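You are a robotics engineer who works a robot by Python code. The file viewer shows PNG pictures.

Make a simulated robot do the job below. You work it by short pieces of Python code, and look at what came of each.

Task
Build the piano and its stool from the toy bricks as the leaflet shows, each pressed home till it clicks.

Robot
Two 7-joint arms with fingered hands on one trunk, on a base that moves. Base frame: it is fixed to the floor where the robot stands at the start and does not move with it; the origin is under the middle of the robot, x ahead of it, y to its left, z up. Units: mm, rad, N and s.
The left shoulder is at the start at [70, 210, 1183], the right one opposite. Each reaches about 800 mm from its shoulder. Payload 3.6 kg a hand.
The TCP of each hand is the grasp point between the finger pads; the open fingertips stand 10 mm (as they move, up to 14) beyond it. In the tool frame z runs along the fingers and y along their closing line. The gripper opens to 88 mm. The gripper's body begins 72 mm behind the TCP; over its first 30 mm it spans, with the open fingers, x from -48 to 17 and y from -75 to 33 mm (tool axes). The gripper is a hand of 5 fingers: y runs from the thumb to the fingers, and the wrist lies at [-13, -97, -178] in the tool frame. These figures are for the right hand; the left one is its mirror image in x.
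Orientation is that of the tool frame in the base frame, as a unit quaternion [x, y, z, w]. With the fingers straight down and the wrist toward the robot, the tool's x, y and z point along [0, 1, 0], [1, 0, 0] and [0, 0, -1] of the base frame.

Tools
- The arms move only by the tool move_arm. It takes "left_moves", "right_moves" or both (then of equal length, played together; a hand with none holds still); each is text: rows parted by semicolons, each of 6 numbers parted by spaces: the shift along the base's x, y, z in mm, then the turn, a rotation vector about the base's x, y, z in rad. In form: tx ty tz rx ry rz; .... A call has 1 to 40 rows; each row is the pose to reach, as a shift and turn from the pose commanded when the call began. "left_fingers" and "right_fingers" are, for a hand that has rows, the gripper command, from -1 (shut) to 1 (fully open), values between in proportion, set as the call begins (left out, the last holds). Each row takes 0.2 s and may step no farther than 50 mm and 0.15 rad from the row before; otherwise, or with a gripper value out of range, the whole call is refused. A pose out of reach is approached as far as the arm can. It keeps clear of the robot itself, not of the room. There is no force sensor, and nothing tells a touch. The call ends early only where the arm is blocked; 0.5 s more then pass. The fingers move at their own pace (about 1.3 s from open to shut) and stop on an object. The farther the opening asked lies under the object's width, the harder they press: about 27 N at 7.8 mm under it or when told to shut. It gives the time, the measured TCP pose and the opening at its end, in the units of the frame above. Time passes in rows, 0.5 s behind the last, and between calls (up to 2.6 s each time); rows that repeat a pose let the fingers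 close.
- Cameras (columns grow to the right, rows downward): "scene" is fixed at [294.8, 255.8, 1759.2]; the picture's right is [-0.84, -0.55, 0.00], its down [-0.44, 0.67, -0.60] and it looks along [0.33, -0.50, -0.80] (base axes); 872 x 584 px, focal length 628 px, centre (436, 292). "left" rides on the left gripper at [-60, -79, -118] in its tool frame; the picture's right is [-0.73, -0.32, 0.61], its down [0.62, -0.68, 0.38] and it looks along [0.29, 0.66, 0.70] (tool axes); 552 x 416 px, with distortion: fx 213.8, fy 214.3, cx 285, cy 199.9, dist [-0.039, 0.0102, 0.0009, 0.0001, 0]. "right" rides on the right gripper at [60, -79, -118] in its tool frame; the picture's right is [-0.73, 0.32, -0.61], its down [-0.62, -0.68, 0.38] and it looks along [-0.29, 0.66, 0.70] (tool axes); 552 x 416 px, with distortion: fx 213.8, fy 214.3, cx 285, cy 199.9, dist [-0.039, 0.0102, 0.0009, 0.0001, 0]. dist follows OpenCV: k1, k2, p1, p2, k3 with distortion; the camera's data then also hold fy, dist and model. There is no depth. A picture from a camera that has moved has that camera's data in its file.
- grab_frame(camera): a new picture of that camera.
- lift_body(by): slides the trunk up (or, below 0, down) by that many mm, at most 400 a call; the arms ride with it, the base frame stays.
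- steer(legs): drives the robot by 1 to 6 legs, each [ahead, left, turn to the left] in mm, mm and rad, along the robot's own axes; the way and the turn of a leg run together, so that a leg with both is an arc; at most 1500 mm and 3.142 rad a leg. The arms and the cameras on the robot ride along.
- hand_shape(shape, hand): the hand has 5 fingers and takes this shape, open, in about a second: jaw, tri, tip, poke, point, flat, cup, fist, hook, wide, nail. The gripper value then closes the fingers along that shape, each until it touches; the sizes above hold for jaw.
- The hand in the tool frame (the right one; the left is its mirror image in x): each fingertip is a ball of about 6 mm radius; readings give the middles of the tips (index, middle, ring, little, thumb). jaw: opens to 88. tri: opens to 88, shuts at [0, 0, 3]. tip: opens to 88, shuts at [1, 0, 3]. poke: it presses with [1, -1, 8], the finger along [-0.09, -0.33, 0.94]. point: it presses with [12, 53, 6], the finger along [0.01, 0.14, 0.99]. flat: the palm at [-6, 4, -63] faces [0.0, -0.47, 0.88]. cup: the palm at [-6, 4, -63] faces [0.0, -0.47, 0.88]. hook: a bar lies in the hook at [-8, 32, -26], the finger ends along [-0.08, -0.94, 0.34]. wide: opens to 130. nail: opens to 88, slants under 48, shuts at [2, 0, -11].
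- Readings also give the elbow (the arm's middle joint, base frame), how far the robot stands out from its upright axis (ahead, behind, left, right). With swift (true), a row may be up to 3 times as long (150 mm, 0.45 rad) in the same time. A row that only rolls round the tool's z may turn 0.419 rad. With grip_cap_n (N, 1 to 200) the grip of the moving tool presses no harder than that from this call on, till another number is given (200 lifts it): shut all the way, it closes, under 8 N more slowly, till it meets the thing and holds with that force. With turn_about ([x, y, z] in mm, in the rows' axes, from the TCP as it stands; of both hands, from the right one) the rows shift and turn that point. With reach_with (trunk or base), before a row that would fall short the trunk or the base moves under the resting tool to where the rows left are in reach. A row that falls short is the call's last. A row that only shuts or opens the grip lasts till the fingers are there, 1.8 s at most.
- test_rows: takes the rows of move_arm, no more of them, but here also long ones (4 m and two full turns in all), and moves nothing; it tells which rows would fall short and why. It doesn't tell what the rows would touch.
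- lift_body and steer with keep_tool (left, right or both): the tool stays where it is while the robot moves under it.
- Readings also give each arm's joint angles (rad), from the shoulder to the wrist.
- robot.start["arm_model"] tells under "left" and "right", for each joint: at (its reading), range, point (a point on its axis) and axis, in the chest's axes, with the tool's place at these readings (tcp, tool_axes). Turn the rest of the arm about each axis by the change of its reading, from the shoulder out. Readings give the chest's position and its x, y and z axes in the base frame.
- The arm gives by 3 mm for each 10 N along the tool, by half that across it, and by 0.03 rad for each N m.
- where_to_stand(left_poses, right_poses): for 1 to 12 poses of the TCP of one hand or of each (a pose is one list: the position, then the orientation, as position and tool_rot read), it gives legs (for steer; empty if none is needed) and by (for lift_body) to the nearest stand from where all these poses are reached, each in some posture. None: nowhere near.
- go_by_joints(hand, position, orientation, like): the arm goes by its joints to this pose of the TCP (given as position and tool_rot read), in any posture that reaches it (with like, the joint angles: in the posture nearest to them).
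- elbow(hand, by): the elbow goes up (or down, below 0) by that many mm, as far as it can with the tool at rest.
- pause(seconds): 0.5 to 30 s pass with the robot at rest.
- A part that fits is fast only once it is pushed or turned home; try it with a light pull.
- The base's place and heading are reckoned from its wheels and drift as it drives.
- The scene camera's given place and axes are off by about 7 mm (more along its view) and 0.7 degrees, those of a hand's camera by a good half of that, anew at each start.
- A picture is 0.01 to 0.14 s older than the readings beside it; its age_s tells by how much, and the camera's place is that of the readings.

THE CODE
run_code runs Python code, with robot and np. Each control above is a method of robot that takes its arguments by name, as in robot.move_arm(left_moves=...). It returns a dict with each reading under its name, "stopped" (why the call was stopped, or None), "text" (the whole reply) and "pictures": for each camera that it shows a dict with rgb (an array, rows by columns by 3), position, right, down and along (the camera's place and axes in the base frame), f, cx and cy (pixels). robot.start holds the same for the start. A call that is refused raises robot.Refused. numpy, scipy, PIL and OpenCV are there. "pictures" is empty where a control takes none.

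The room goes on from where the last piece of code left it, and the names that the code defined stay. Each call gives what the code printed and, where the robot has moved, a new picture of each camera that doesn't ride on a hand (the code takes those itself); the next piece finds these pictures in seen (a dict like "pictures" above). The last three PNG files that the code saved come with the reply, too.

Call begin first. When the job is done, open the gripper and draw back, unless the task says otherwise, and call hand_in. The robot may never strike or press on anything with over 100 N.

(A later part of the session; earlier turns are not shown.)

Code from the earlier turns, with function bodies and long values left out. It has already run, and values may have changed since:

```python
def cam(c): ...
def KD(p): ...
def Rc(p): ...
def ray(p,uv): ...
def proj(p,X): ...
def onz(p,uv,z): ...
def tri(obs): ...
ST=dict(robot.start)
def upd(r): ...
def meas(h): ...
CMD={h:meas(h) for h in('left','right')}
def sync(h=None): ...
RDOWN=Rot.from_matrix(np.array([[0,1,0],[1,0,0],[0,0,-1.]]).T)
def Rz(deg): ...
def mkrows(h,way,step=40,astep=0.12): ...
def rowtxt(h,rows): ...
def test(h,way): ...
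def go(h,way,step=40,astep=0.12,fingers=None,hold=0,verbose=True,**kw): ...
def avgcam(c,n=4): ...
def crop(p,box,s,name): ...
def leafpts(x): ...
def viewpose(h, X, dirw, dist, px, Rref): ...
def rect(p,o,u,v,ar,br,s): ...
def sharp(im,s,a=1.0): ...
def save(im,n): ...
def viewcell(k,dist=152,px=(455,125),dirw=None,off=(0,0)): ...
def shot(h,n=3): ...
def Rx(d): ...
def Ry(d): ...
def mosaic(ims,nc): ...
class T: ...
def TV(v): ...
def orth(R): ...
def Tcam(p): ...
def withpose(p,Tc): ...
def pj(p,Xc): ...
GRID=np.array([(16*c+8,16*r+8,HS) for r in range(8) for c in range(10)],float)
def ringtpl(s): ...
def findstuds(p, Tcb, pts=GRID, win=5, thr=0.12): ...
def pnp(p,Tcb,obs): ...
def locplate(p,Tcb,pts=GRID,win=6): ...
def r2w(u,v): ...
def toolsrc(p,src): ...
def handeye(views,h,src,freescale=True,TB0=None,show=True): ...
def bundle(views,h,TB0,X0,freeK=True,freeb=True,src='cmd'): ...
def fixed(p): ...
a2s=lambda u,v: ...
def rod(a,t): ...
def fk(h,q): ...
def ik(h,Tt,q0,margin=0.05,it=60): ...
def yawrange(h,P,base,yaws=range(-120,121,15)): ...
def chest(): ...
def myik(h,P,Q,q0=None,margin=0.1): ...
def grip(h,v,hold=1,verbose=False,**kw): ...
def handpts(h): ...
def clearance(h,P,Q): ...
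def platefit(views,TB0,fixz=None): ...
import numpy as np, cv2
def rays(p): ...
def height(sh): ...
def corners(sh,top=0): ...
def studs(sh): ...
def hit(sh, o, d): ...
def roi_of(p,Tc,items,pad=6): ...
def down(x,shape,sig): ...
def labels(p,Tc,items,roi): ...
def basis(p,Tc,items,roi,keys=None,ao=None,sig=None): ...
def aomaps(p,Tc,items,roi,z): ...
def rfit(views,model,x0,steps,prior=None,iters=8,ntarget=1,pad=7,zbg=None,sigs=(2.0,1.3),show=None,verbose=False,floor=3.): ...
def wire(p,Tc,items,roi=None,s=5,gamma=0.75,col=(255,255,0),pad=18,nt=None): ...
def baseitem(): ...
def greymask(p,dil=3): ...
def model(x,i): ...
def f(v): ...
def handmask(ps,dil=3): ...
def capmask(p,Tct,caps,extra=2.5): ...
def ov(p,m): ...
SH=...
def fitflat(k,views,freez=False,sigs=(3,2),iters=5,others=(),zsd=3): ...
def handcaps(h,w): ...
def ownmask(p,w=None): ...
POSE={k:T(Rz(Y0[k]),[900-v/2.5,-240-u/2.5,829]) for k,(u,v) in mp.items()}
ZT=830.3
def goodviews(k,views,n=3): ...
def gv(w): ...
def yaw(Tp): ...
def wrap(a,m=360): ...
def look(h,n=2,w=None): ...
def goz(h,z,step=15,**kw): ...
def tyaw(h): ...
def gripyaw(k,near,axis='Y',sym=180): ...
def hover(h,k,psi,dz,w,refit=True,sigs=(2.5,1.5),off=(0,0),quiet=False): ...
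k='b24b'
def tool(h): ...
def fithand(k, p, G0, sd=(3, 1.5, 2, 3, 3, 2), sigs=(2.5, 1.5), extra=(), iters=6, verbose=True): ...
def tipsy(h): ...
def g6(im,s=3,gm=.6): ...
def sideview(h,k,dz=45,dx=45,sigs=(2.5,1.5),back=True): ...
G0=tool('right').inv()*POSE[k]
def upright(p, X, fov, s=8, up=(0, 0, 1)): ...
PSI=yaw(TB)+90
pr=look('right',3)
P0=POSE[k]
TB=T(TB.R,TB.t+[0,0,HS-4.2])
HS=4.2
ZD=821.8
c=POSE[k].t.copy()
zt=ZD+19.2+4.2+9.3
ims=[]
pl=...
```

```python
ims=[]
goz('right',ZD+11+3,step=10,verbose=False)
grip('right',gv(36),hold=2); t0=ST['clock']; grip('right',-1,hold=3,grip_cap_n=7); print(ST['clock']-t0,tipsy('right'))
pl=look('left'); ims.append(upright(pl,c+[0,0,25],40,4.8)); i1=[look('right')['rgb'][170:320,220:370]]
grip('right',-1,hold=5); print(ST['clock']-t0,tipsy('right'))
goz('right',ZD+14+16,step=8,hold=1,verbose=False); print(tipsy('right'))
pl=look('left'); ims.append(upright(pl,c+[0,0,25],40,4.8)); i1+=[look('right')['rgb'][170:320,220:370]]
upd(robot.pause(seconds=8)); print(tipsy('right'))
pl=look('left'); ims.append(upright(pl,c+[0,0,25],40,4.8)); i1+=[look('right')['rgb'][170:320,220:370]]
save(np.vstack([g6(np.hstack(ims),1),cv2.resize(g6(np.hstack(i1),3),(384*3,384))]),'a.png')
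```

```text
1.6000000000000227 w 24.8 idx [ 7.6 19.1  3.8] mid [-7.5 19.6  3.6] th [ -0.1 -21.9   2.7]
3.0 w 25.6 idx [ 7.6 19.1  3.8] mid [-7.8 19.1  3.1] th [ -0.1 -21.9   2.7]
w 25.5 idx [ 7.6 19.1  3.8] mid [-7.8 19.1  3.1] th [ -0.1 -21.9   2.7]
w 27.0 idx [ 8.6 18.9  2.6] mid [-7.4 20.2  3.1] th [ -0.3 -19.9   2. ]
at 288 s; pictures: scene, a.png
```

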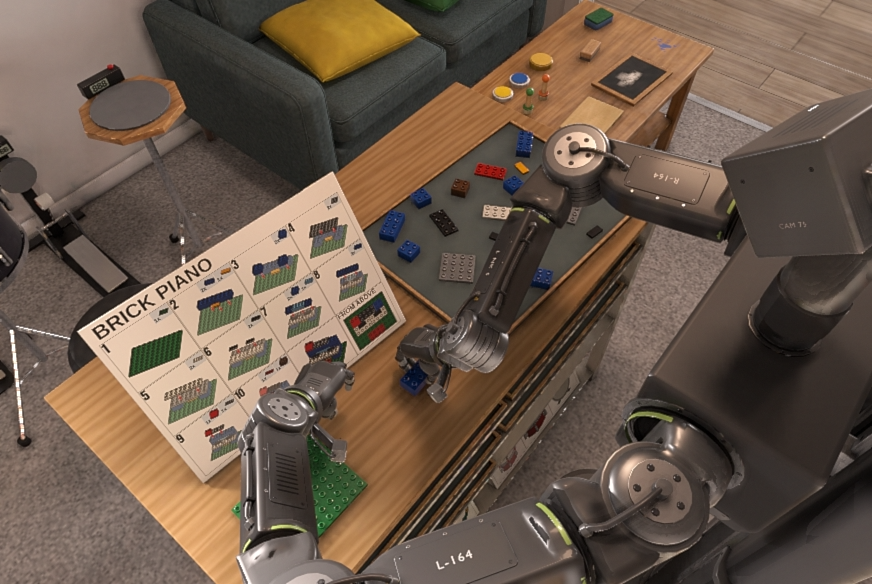

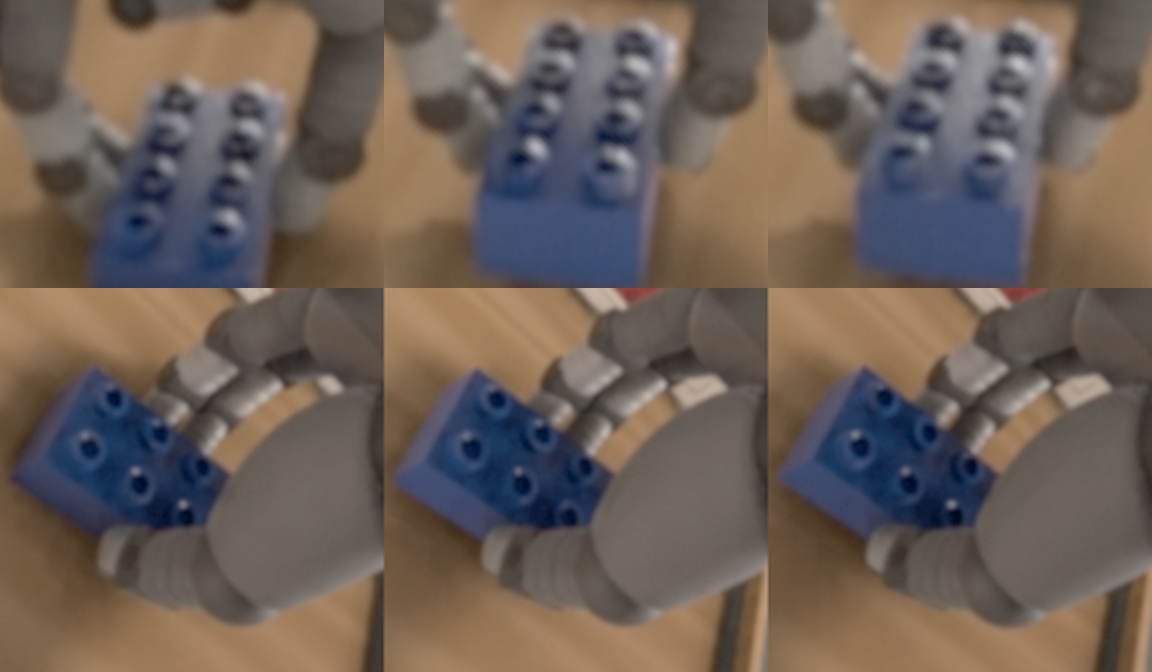

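```python
goz('right',ZD+14.3,step=8,verbose=False); grip('right',gv(48),hold=2); goz('right',900,verbose=False)
LWAIT=(np.array([620,190,940.]),Rz(-30)*RDOWN)
go('left',[((640,40,930),None),LWAIT],verbose=False)
k='orange'; psi=gripyaw(k,30); print(psi, gripyaw(k,-100))
for ps in(psi,psi-180,psi-90):
    print(ps,myik('right',POSE[k].t+[0,0,8],Rz(ps)*RDOWN,margin=0.03))
    print(test('right',[((600,-450,900),RDOWN),(POSE[k].t+[0,0,50],Rz(ps)*RDOWN),(POSE[k].t+[0,0,8],None)])[:420].split('\n')[0])
```

```text
65.23836795847683 -114.76163204152317
65.23836795847683 None
right hand would fall short: row 2, 3 (row 2: joint 6 at its end (1 is at the shoulder); short by 8.0 mm and 0.035 rad; no clear posture reaches the last pose from here; it does with the base 100.0 mm ahead and 0.0 to the left; it does with the tool turned by [-0.227, -0.471, 0.0] rad about the base axes; with reach_with the robot looks for a place from which the rows are in reach)
-114.76163204152317 [ 1.49  0.4  -2.37  0.59  1.67 -1.38  2.14]
every row is in reach
-24.76163204152317 [ 1.43  1.01 -1.9   1.33  0.98 -0.67  1.06]
every row is in reach
at 294 s; pictures: scene
```

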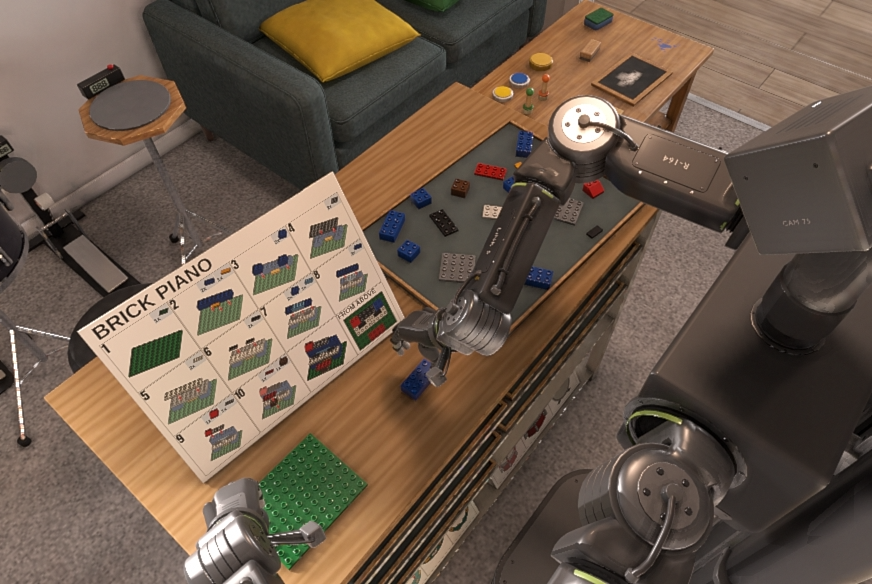

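```python
go('right',[((600,-300,920),RDOWN),((620,-480,910),Rz(-40)*RDOWN)],verbose=False)
psi=gripyaw(k,-100)
p=hover('right',k,psi,40,32,sigs=(3,3,1.5)); i1=wire(p,p['Tc'],[(SH[k],POSE[k])],s=5,pad=35,gamma=.6)
print(toolsrc(p,'cam').t-p['cmd'][0],p['joints'])
go('right',[(POSE[k].t+[0,0,20],Rz(gripyaw(k,-100))*RDOWN)],step=10,hold=2)
p=look('right'); fitflat(k,[p],True,sigs=(2,),zsd=2); i2=wire(p,p['Tc'],[(SH[k],POSE[k])],s=5,pad=35,gamma=.6); print(toolsrc(p,'cam').t-p['cmd'][0],p['joints'])
save(mosaic([i1,i2],2),'a.png')
```

```text
right at [ 704.  -677.4  869.3] err [ 1.48  0.35 -1.  ] rot err [ 0.2  -0.16  0.05] w 32.7 t 301.1
orange T(t=[ 700.61 -677.84  830.3 ], ypr=[-25.4   0.    0. ]) d [-1.9  -0.09 -0.64] sd [0.22 0.15 0.63] rms [3.0]
[-0.21 -0.25 -0.87] [ 1.64  0.42 -2.51  0.74  1.77 -1.37  2.18]
right at [ 701.4 -678.9  850.1] err [ 0.79 -1.06 -0.2 ] rot err [ 0.    0.   -0.25] w 32.7 t 302.1
orange T(t=[ 701.04 -677.66  829.87], ypr=[-24.88   0.     0.  ]) d [ 0.43  0.18  0.52 -0.43] sd [0.55 0.24 0.57 0.68] rms [2.8]
[-0.15 -0.52 -0.43] [ 1.58  0.41 -2.5   0.68  1.77 -1.36  2.18]
at 302 s; pictures: scene, a.png
```

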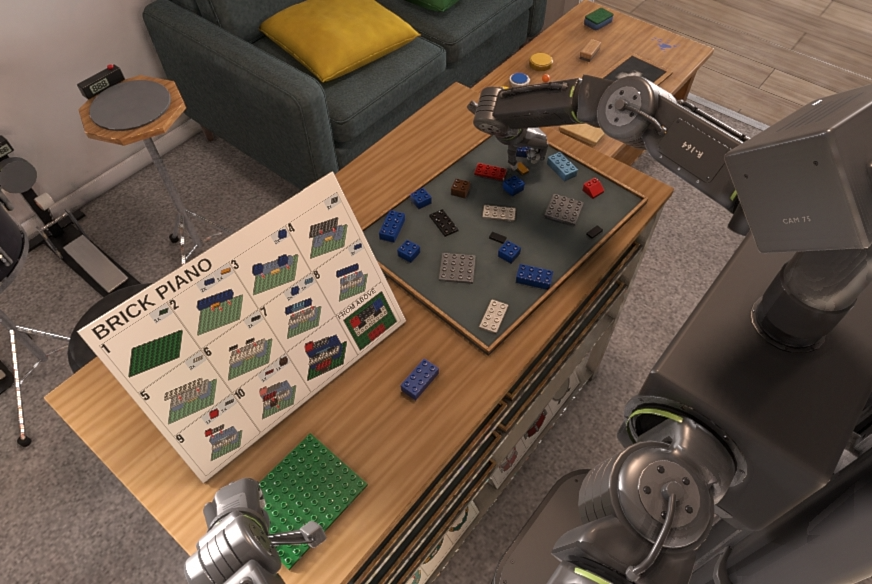

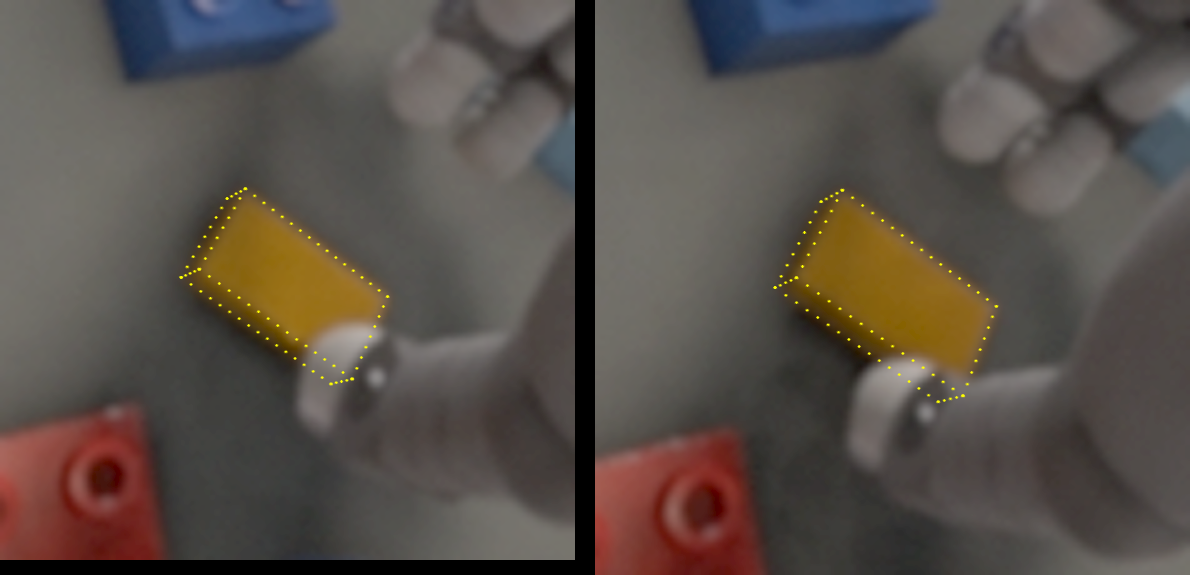

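```python
def zonly(k,p):
    model=lambda x,i:(p['Tc'],[(SH[k],T(t=[0,0,x[0]])*POSE[k])])
    return rfit([p],model,[0.],[.4],sigs=(1.5,),iters=4,zbg=POSE[k].t[2])[0][0]
go('right',[(np.r_[POSE[k].t[:2],845],None)],step=10,fingers=gv(27),hold=1,verbose=False)
for z in(841,839.5,838,836.5):
    goz('right',z,hold=1,verbose=False); p=look('right'); print(z,'meas',p['tcp'][2],'apparent floor shift',round(zonly(k,p),2),tipsy('right'))
save(wire(p,p['Tc'],[(SH[k],POSE[k])],s=5,pad=35,gamma=.6),'a.png')
```

```text
841 meas 840.8 apparent floor shift -1.25 w 28.1 idx [ 6.7 19.4  2.7] mid [-7.5 20.5  3.3] th [ -0.1 -19.3   1.5]
839.5 meas 839.9 apparent floor shift -0.52 w 28.1 idx [ 6.7 19.4  2.7] mid [-7.5 20.5  3.3] th [ -0.1 -19.3   1.5]
838 meas 837.6 apparent floor shift -0.88 w 28.1 idx [ 6.7 19.4  2.7] mid [-7.5 20.5  3.3] th [ -0.1 -19.3   1.5]
836.5 meas 837.2 apparent floor shift -1.55 w 28.6 idx [ 6.7 19.4  2.7] mid [-7.5 20.5  3.3] th [ -0.1 -19.3   1.5]
at 305 s; pictures: scene, a.png
```

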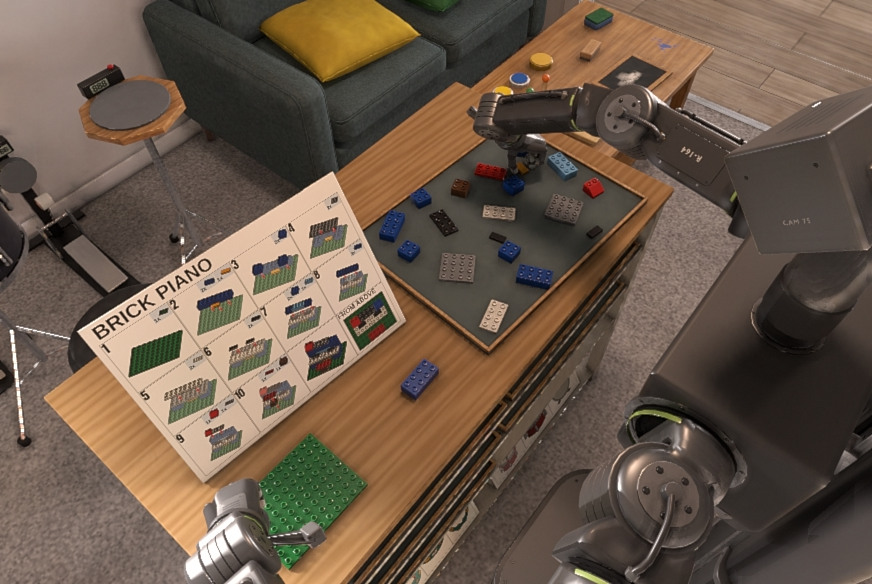

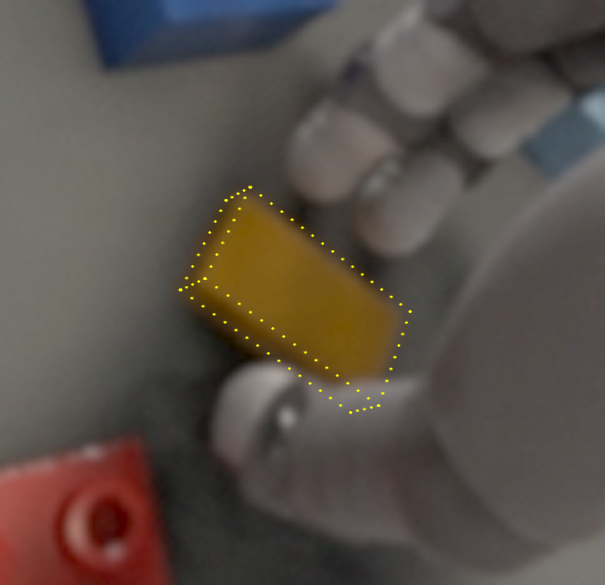

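```python
ims=[look('right')['rgb'][190:310,230:350]]
grip('right',-1,hold=3,grip_cap_n=5); print(tipsy('right')); ims.append(look('right')['rgb'][190:310,230:350])
goz('right',852,step=5,hold=1); print(tipsy('right')); ims.append(look('right')['rgb'][190:310,230:350])
save(g6(np.hstack(ims),4),'a.png')
```

```text
w 2.7 idx [7.4 5.2 4.9] mid [-6.9  6.5  3.9] th [ -0.8 -10.1   2.1]
right at [ 701.  -679.1  850.9] err [-0.04 -1.44 -1.1 ] rot err [ 0.    0.   -0.14] w 0.1 t 308.1
w 0.1 idx [6.7 2.7 1.7] mid [-7.6 -0.9  2.2] th [ 0.8 -1.8  0.9]
at 308 s; pictures: scene, a.png
```

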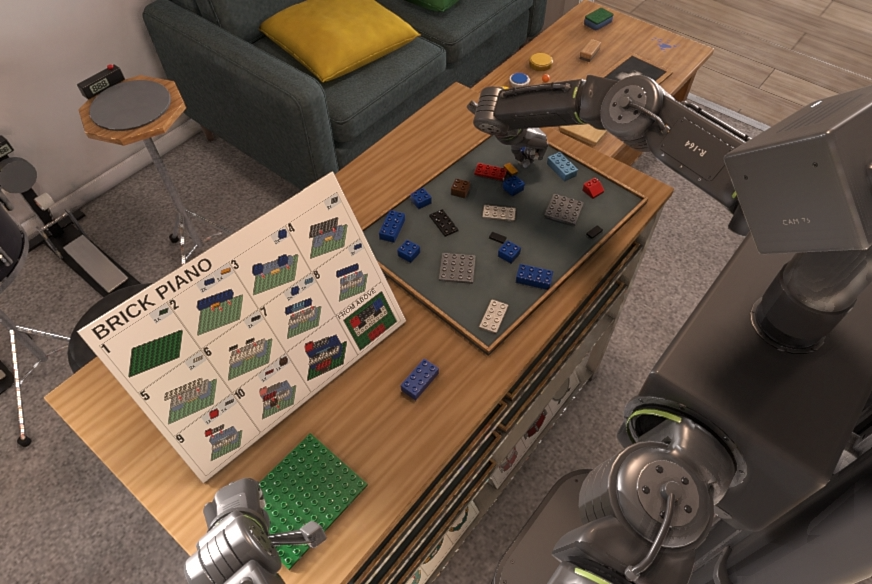

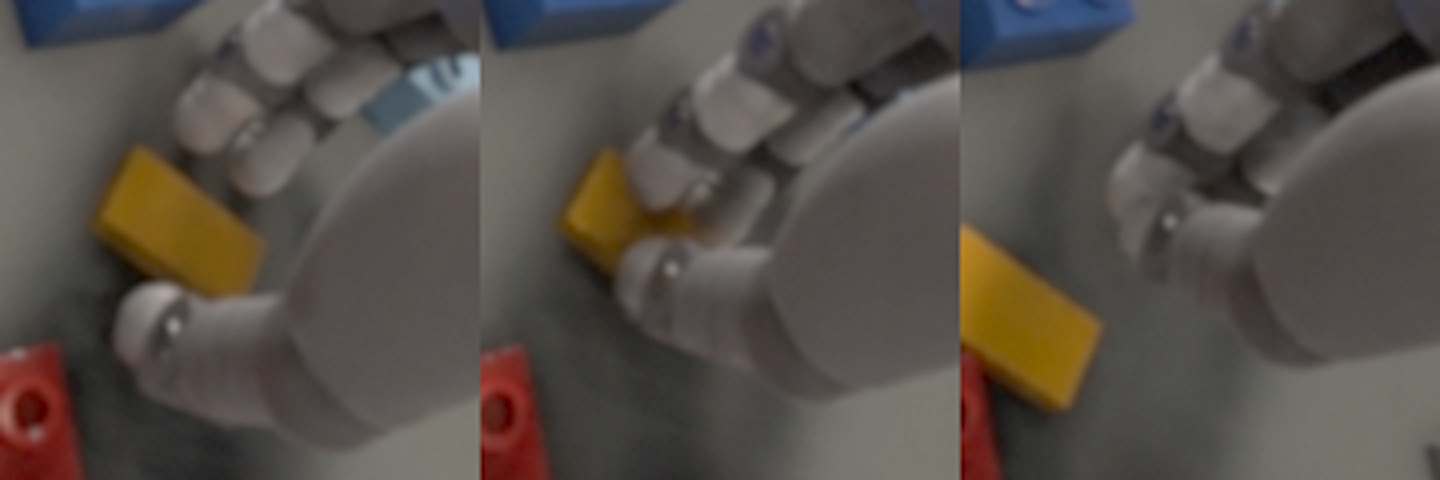

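```python
grip('right',gv(30),hold=1,grip_cap_n=5); goz('right',885,hold=2,verbose=False)
p=look('right',3); save(g6(p['rgb'][150:400,100:400],4),'a.png')
print(onz(withpose(p,p['Tc']),(225,290),836))
```

```text
[ 716.51 -652.48  836.  ]
at 311 s; pictures: scene, a.png
```

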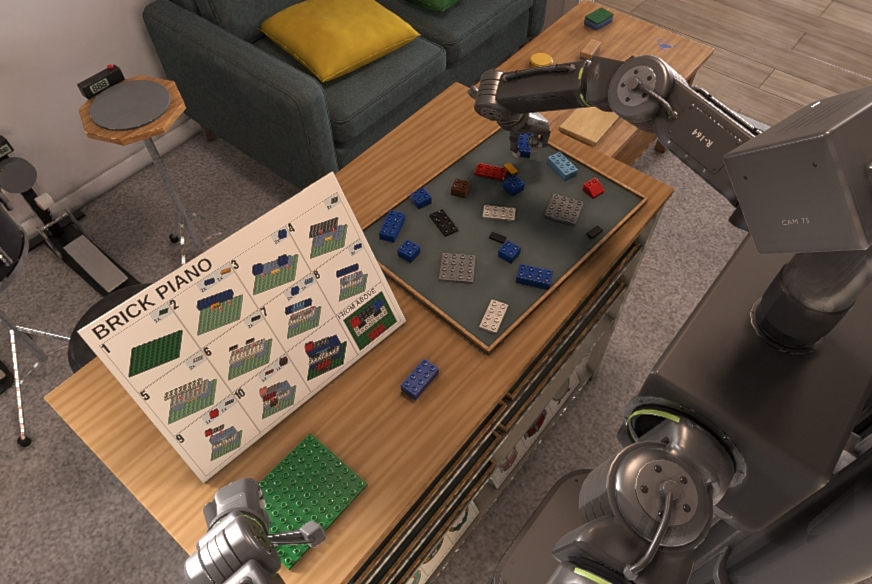

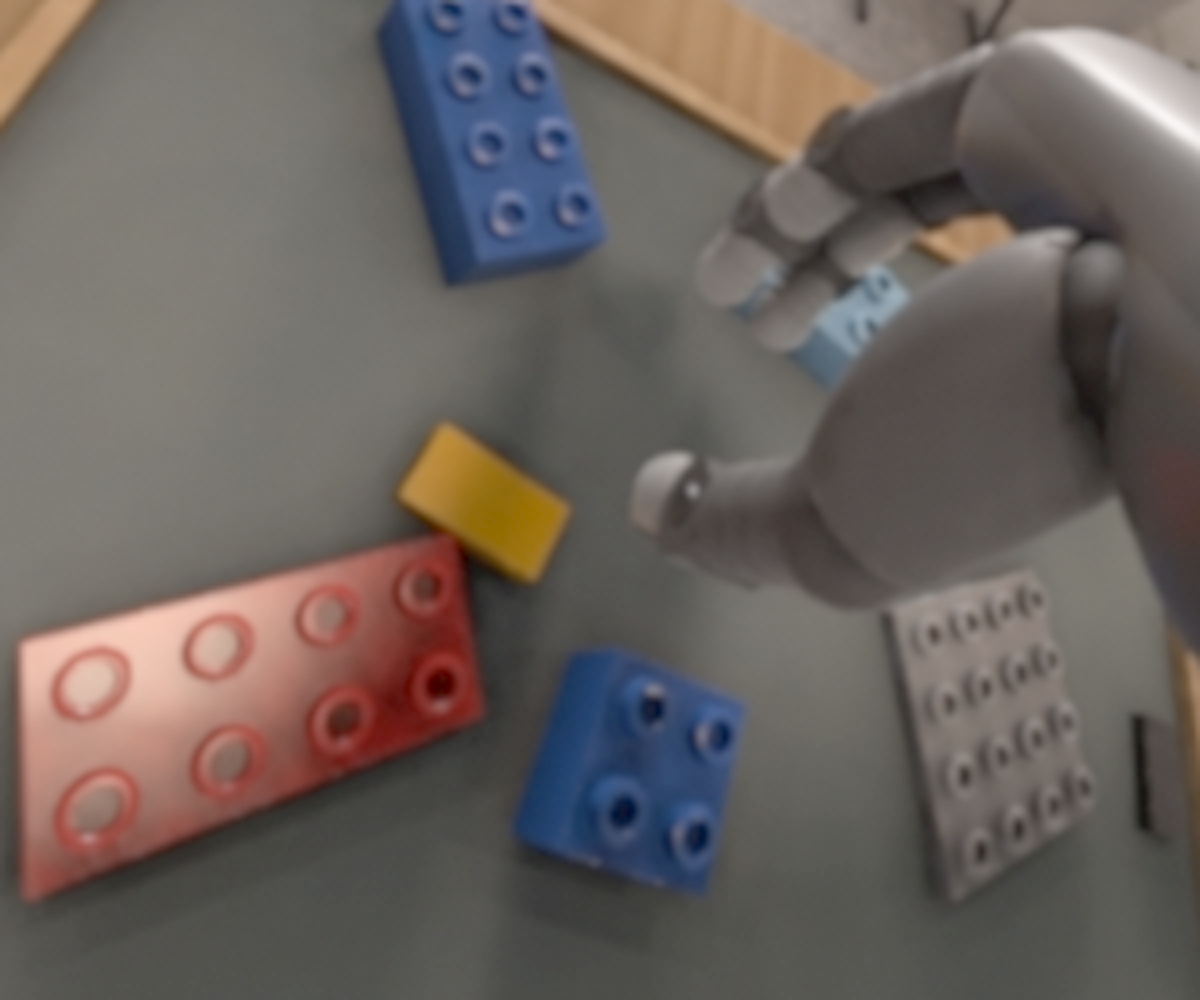

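```python
POSE['orange']=T(Rz(-28),[714,-656,ZT]); fitflat('orange',[p],sigs=(3,3,1.5),others=('red',))
go('right',[((620,-480,910),Rz(-40)*RDOWN)],verbose=False)
k='white1'; psi=gripyaw(k,0)
p=hover('right',k,psi,35,44,sigs=(3,1.5))
go('right',[(POSE[k].t+[0,0,16],Rz(gripyaw(k,0))*RDOWN)],step=10,hold=2,verbose=False)
p=look('right'); fitflat(k,[p],True,sigs=(1.5,),zsd=1)
go('right',[(np.r_[POSE[k].t[:2],842],None)],step=10,hold=1,verbose=False)
for z in(840,838.5,837,835.5):
    goz('right',z,hold=1,verbose=False); p=look('right'); print(z,'meas',p['tcp'][2],'apparent floor shift',round(zonly(k,p),2))
```

```text
orange T(t=[ 719.73 -662.71  830.3 ], ypr=[-25.62   0.     0.  ]) d [ 5.73 -6.71  2.38] sd [0.2  0.19 0.75] rms [7.1]
right at [ 561.  -314.8  865.4] err [-0.3  -0.03  0.1 ] rot err [-0.19  0.31  0.06] w 42.3 t 316.7
white1 T(t=[ 561.57 -314.67  830.3 ], ypr=[-79.49   0.     0.  ]) d [ 0.27  0.1  -0.15] sd [0.08 0.09 0.19] rms [7.1]
white1 T(t=[ 560.71 -315.08  831.1 ], ypr=[-79.81   0.     0.  ]) d [-0.85 -0.41 -0.32  0.8 ] sd [0.21 0.11 0.17 0.3 ] rms [6.1]
840 meas 839.6 apparent floor shift -0.07
838.5 meas 838.4 apparent floor shift -0.3
837 meas 837.9 apparent floor shift -0.57
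835.5 meas 838.7 apparent floor shift -2.06
at 321 s; pictures: scene
```

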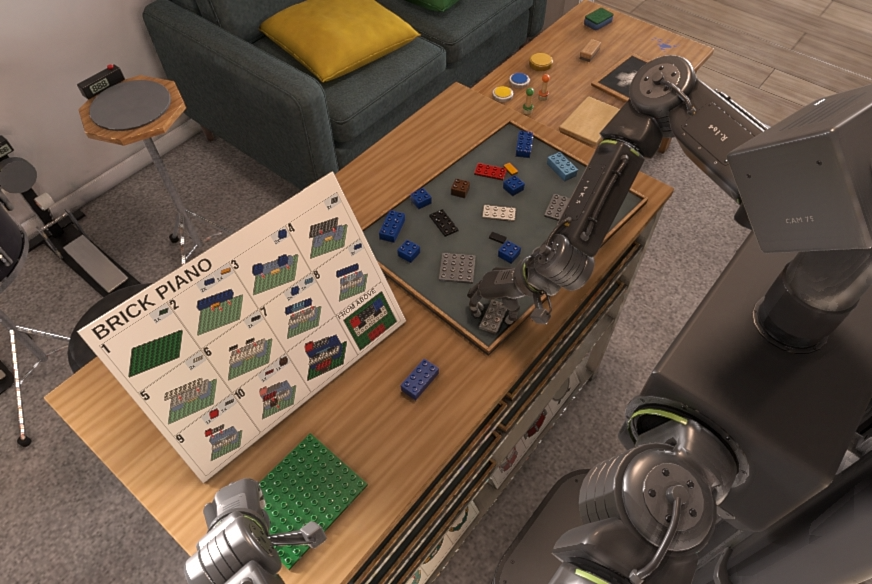

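```python
def own(h): return look(h)['rgb'][170:320,220:370] if h=='right' else look(h)['rgb'][170:320,215:365]
def gap(h):
    t=np.array(ST[h+'_fingertips']); return round(t[:2,1].mean()-t[4,1]-12.6,1)
goz('right',837.4,hold=1,verbose=False); grip('right',gv(37),hold=1); ims=[own('right')]
grip('right',-1,hold=4,grip_cap_n=2.5); print(gap('right'),tipsy('right')); ims.append(own('right'))
goz('right',844,step=3,hold=1,verbose=False); print(gap('right'),tipsy('right')); ims.append(own('right'))
save(g6(np.hstack(ims),3.3,.8),'a.png')
```

```text
8.2 w 13.3 idx [7.5 8.9 2.6] mid [-6.6 11.1  2.8] th [  0.3 -10.8   1.8]
-0.2 w 0.0 idx [8.9 3.7 4.7] mid [-7.4  5.4  2.5] th [ 0.7 -7.8  3.2]
at 326 s; pictures: scene, a.png
```

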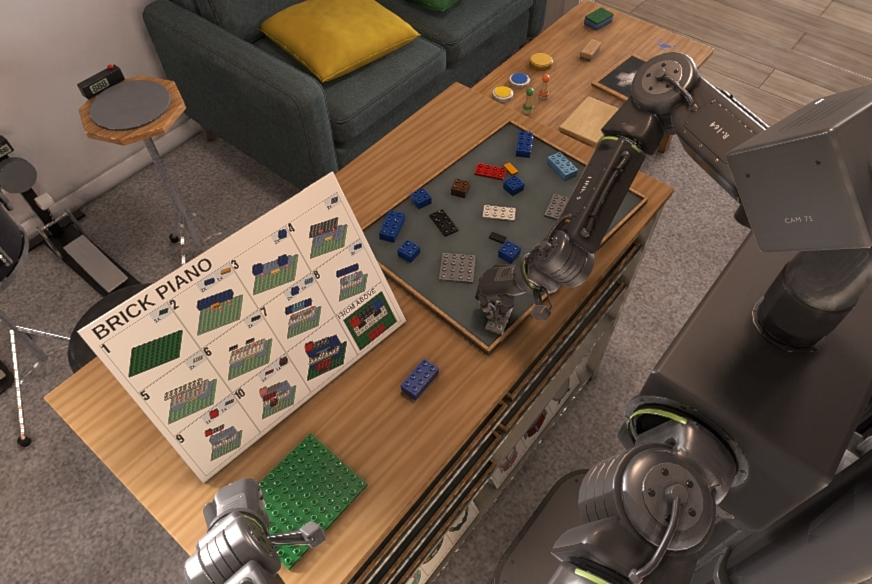

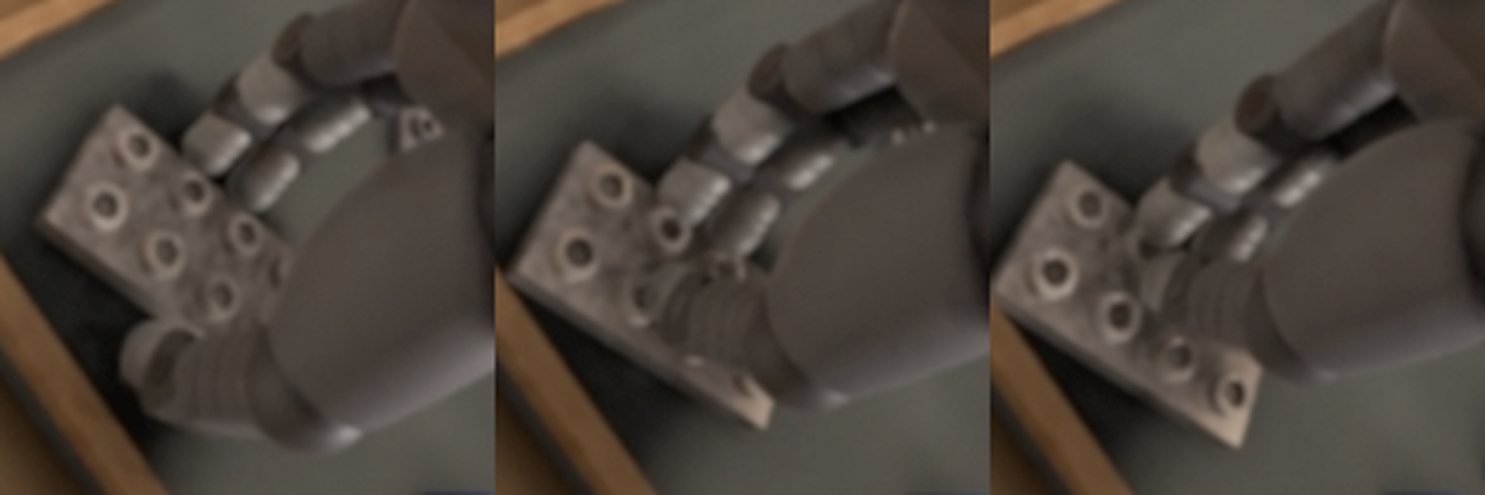

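```python
goz('right',862,step=4,hold=1,verbose=False); i1=own('right'); grip('right',gv(44),hold=2)
POSE[k]=T(POSE[k].R,POSE[k].t+CMD['right'][1].apply([0,-8,0]))
p=sideview('right',k,sigs=(4,3,3,1.5))
save(mosaic([g6(i1,3.3,.8),wire(p,p['Tc'],[(SH[k],POSE[k])],s=3,pad=30,gamma=.8)],2),'a.png')
```

```text
white1 T(t=[ 558.81 -309.45  831.1 ], ypr=[-81.14   0.     0.  ]) d [ 5.96  7.09 -1.33] sd [0.07 0.06 0.15] rms [14.2]
at 331 s; pictures: scene, a.png
```

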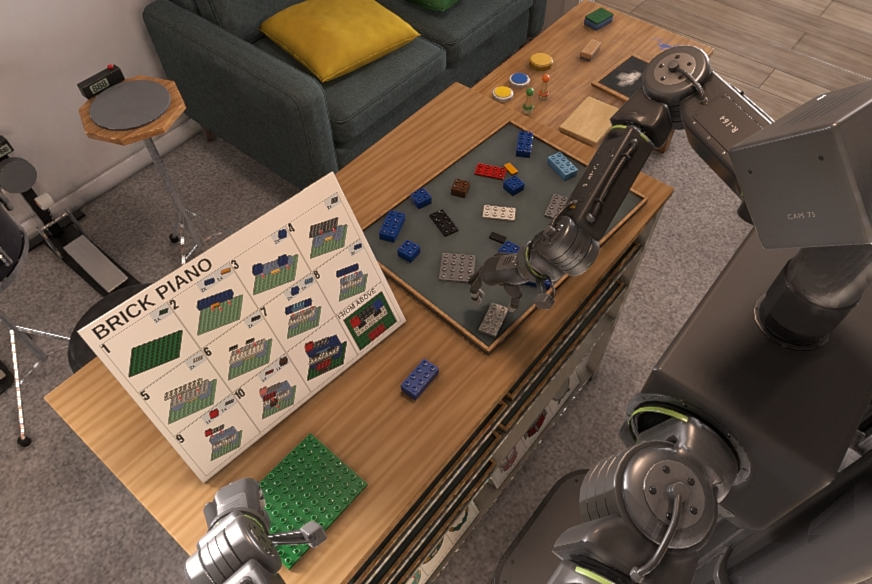

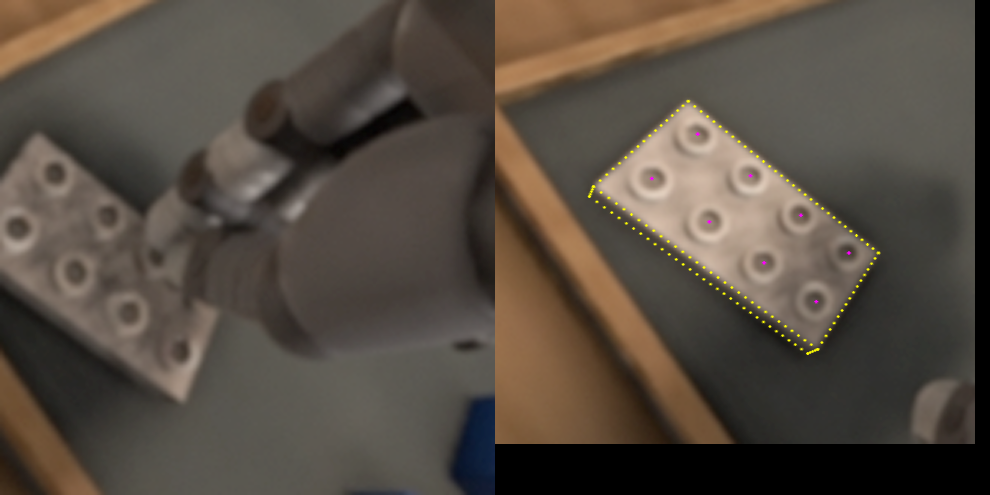

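```python
def xyzfit(k,p,z0=0,sigs=(2,)):
    y0=yaw(POSE[k]); R=p['cmd'][1]
    model=lambda x,i:(p['Tc'],[(SH[k],T(Rz(y0+x[3]),POSE[k].t+R.apply([x[0],x[1],-x[2]])))])
    x,sd,rms,_=rfit([p],model,[0,0,z0,0],[.4,.4,.4,.8],prior=([0,0,z0,0],[0.7,1.5,5,2]),sigs=sigs,iters=5); return x,rms
ims=[]
for w in(30,28,26):
    go('right',[(np.r_[POSE[k].t[:2],850],Rz(gripyaw(k,0))*RDOWN)],fingers=gv(40),hold=1,verbose=False); goz('right',837.4,step=6,hold=1,verbose=False)
    p=look('right'); fitflat(k,[p],sigs=(1.5,))
    grip('right',gv(w),hold=4,grip_cap_n=2.5); print(w,'gap',gap('right'),tipsy('right')); p=look('right'); print('  closed',*xyzfit(k,p)); ims.append(p['rgb'][170:320,220:370])
    goz('right',843,step=3,hold=1,verbose=False); p=look('right'); print('  lifted',*xyzfit(k,p,3),gap('right')); ims.append(p['rgb'][170:320,220:370])
    goz('right',838.5,step=3,hold=1,verbose=False); grip('right',gv(40),hold=2)
save(g6(mosaic(ims[0::2]+ims[1::2],3),3,.8),'a.png')
```

```text
white1 T(t=[ 558.17 -309.19  831.1 ], ypr=[-81.07   0.     0.  ]) d [-0.64  0.26  0.07] sd [0.08 0.08 0.2 ] rms [7.4]
30 gap 26.6 w 29.5 idx [ 6.5 20.8  4.1] mid [-6.9 20.9  3.2] th [ -0.1 -18.4   2.6]
  closed [-0.03  1.73 -1.63  0.34] [6.8]
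  lifted [-0.4   1.04 -0.28  0.52] [6.8] 31.1
white1 T(t=[ 558.55 -308.69  831.1 ], ypr=[-80.39   0.     0.  ]) d [0.37 0.5  0.68] sd [0.07 0.07 0.18] rms [6.3]
28 gap 24.2 w 26.8 idx [ 7.  19.2  2.9] mid [-6.1 19.6  2.5] th [  0.  -17.4   2. ]
  closed [-0.36 -0.15 -2.23 -0.25] [7.5]
  lifted [-0.63 -0.3  -0.35  0.05] [7.9] 27.6
white1 T(t=[ 557.7  -309.13  831.1 ], ypr=[-80.28   0.     0.  ]) d [-0.85 -0.44  0.11] sd [0.07 0.08 0.19] rms [6.7]
26 gap 24.0 w 26.2 idx [ 6.8 19.1  3.2] mid [-6.8 18.1  2.9] th [  0.  -18.    2.3]
  closed [ 0.04  0.35 -1.9   0.2 ] [7.4]
  lifted [-0.58  0.5  -0.44  0.37] [7.3] 25.1
at 351 s; pictures: scene, a.png
```

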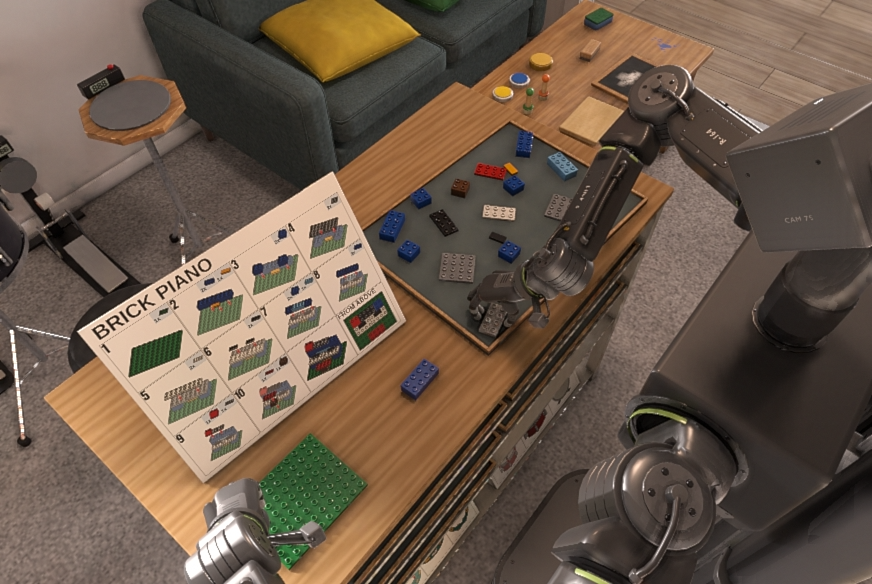

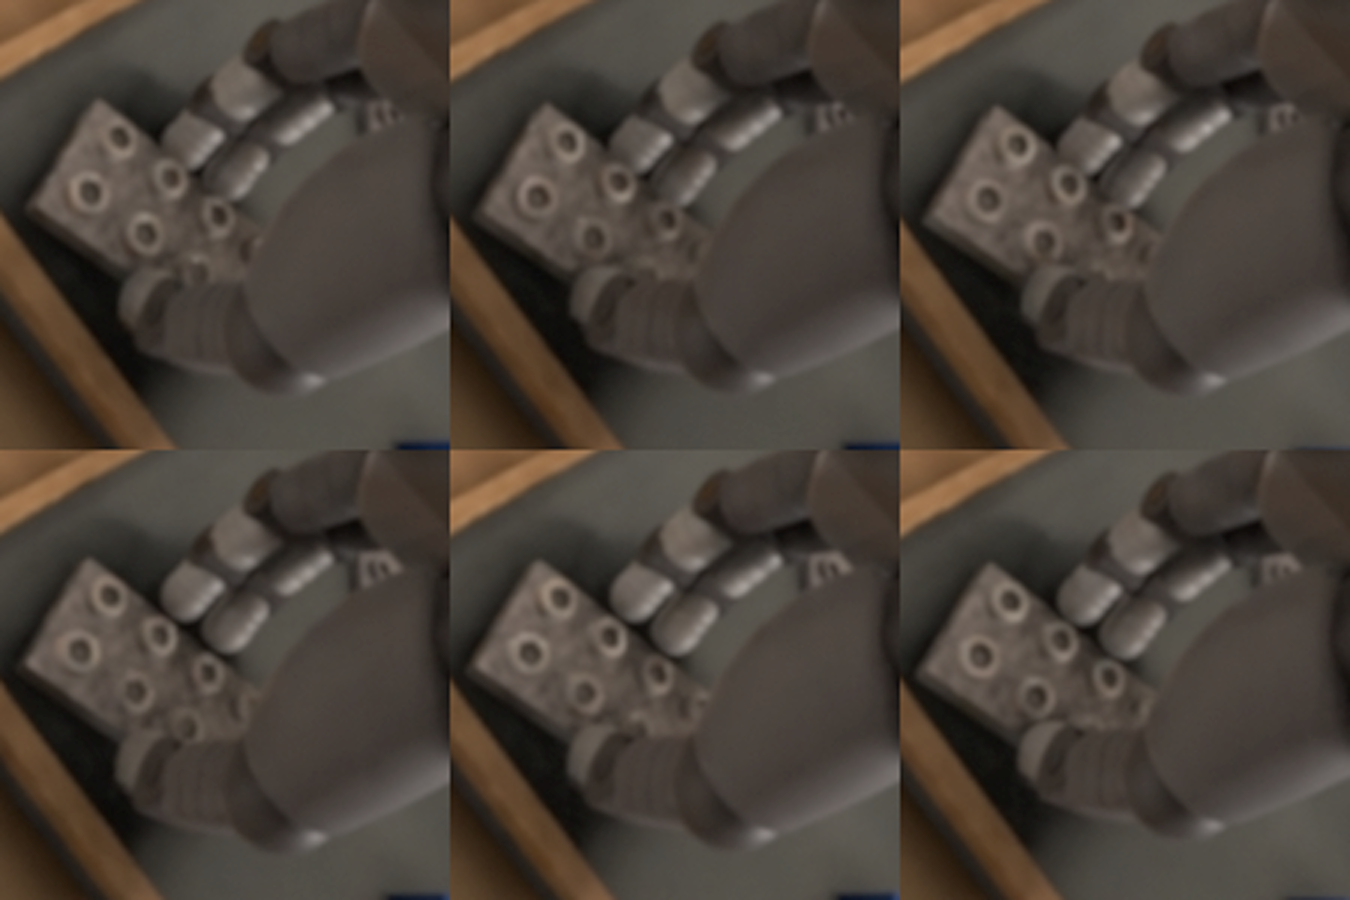

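```python
goz('right',865,verbose=False); upd(robot.hand_shape(shape='nail',hand='right')); grip('right',gv(43),hold=3,grip_cap_n=5); print(tipsy('right'))
go('right',[(np.r_[POSE[k].t[:2],838],None)],step=10,hold=1,verbose=False); ims=[]
for z in(832,829,827,825.5,824,822.5):
    goz('right',z,step=4,hold=1,verbose=False); p=look('right',w=40); s=zonly(k,p); print(z,'meas',p['tcp'][2],'apparent floor shift',round(s,2),tipsy('right'))
    ims.append(p['rgb'][170:320,220:370])
    if s<-1.8: break
save(g6(np.hstack([ims[0],ims[-1]]),4,.7),'a.png')
```

```text
w 42.9 idx [  0.4  28.  -10.5] mid [ -7.7  -2.6 -39.8] th [  0.8 -28.9 -11. ]
832 meas 830.9 apparent floor shift 0.49 w 42.9 idx [  0.4  28.  -10.5] mid [ -7.7  -2.6 -39.8] th [  0.8 -28.9 -11. ]
829 meas 828.8 apparent floor shift 0.07 w 42.9 idx [  0.4  28.  -10.5] mid [ -7.7  -2.6 -39.8] th [  0.8 -28.9 -11. ]
827 meas 827.9 apparent floor shift -1.1 w 42.9 idx [  0.4  28.  -10.5] mid [ -7.7  -2.6 -39.8] th [  0.8 -28.9 -11. ]
825.5 meas 827.5 apparent floor shift -1.78 w 42.9 idx [  0.4  28.  -10.5] mid [ -7.7  -2.6 -39.8] th [  0.8 -28.9 -11. ]
824 meas 827.9 apparent floor shift -2.45 w 42.9 idx [  0.4  28.  -10.5] mid [ -7.7  -2.6 -39.8] th [  0.8 -28.9 -11. ]
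at 359 s; pictures: scene, a.png
```

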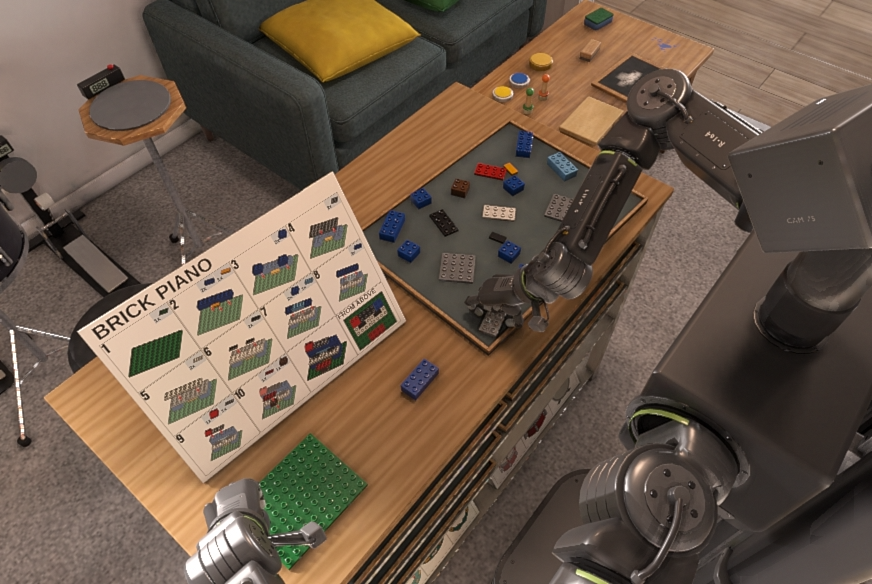

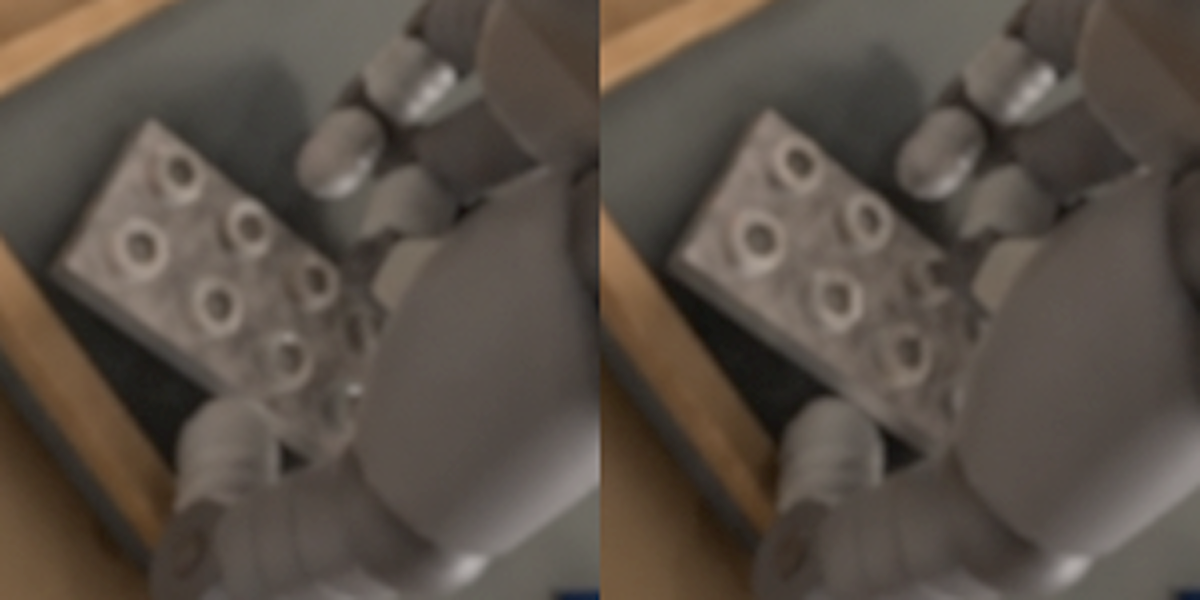

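```python
goz('right',870,verbose=False); upd(robot.hand_shape(shape='tri',hand='right')); grip('right',gv(40),hold=2)
goz('right',837.8,step=8,hold=1,verbose=False); grip('right',gv(33),hold=2)
d=np.array([32,-4,0]); go('right',[(CMD['right'][0]+d,None)],step=4,hold=1,verbose=False); POSE[k]=T(POSE[k].R,POSE[k].t+d)
grip('right',gv(42),hold=2); p=sideview('right',k,sigs=(3,3,1.5))
upd(robot.hand_shape(shape='nail',hand='right')); grip('right',gv(43),hold=3,grip_cap_n=5)
go('right',[(np.r_[POSE[k].t[:2],860],Rz(gripyaw(k,0))*RDOWN),(np.r_[POSE[k].t[:2],838],None)],step=10,hold=1,verbose=False); ims=[]
for z in(831,828,826.5,825,823.5,822):
    goz('right',z,step=4,hold=1,verbose=False); p=look('right',w=40); s=zonly(k,p); print(z,'meas',p['tcp'][2],'apparent floor shift',round(s,2),tipsy('right'))
    ims.append(p['rgb'][170:320,220:370])
    if s<-1.5: break
save(g6(np.hstack([ims[0],ims[-1]]),4,.7),'a.png')
```

```text
white1 T(t=[ 585.91 -306.45  831.1 ], ypr=[-72.67   0.     0.  ]) d [-3.79  6.69  7.61] sd [0.06 0.05 0.12] rms [11.8]
831 meas 832.2 apparent floor shift -0.25 w 44.0 idx [  0.2  28.5 -12.3] mid [ -6.   -2.4 -38.8] th [ -0.3 -29.8 -12.4]
828 meas 826.7 apparent floor shift 0.53 w 44.0 idx [  0.2  28.5 -12.3] mid [ -6.   -2.4 -38.8] th [ -0.3 -29.8 -12.4]
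826.5 meas 827.2 apparent floor shift 0.91 w 44.0 idx [  0.2  28.5 -12.3] mid [ -6.   -2.4 -38.8] th [ -0.3 -29.8 -12.4]
825 meas 824.8 apparent floor shift 0.78 w 44.0 idx [  0.2  28.5 -12.3] mid [ -6.   -2.4 -38.8] th [ -0.3 -29.8 -12.4]
823.5 meas 821.8 apparent floor shift 1.3 w 44.0 idx [  0.2  28.5 -12.3] mid [ -6.   -2.4 -38.8] th [ -0.3 -29.8 -12.4]
822 meas 821.6 apparent floor shift 0.81 w 44.2 idx [  0.2  28.5 -12.3] mid [ -6.   -2.4 -38.8] th [ -0.3 -29.8 -12.4]
at 380 s; pictures: scene, a.png
```

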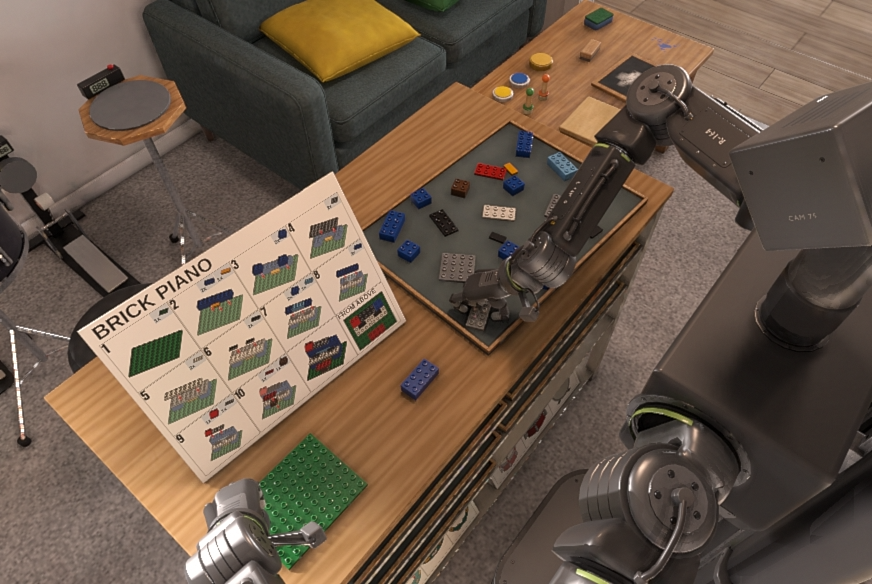

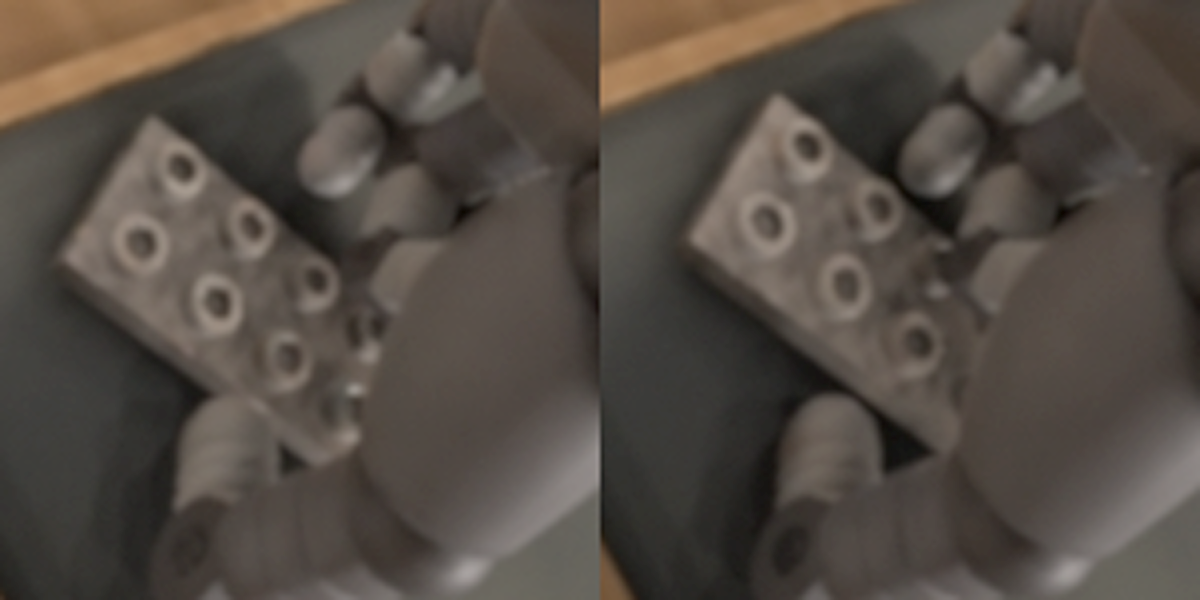

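```python
for z in(820.5,819,817.5):
    goz('right',z,step=4,hold=1,verbose=False); p=look('right',w=40); s=zonly(k,p); print(z,'meas',p['tcp'][2],'apparent floor shift',round(s,2),tipsy('right'))
    if s<-0.8: break
save(g6(np.hstack([ims[-1],p['rgb'][170:320,220:370]]),4,.7),'a.png')
```

```text
820.5 meas 823.4 apparent floor shift -0.0 w 44.5 idx [  0.2  28.5 -12.3] mid [ -6.   -2.4 -38.8] th [  0.2 -28.1 -11.9]
819 meas 823.3 apparent floor shift -1.01 w 44.5 idx [  0.2  28.5 -12.3] mid [ -6.   -2.4 -38.8] th [ -0.1 -28.8 -11.8]
at 381 s; pictures: scene, a.png
```

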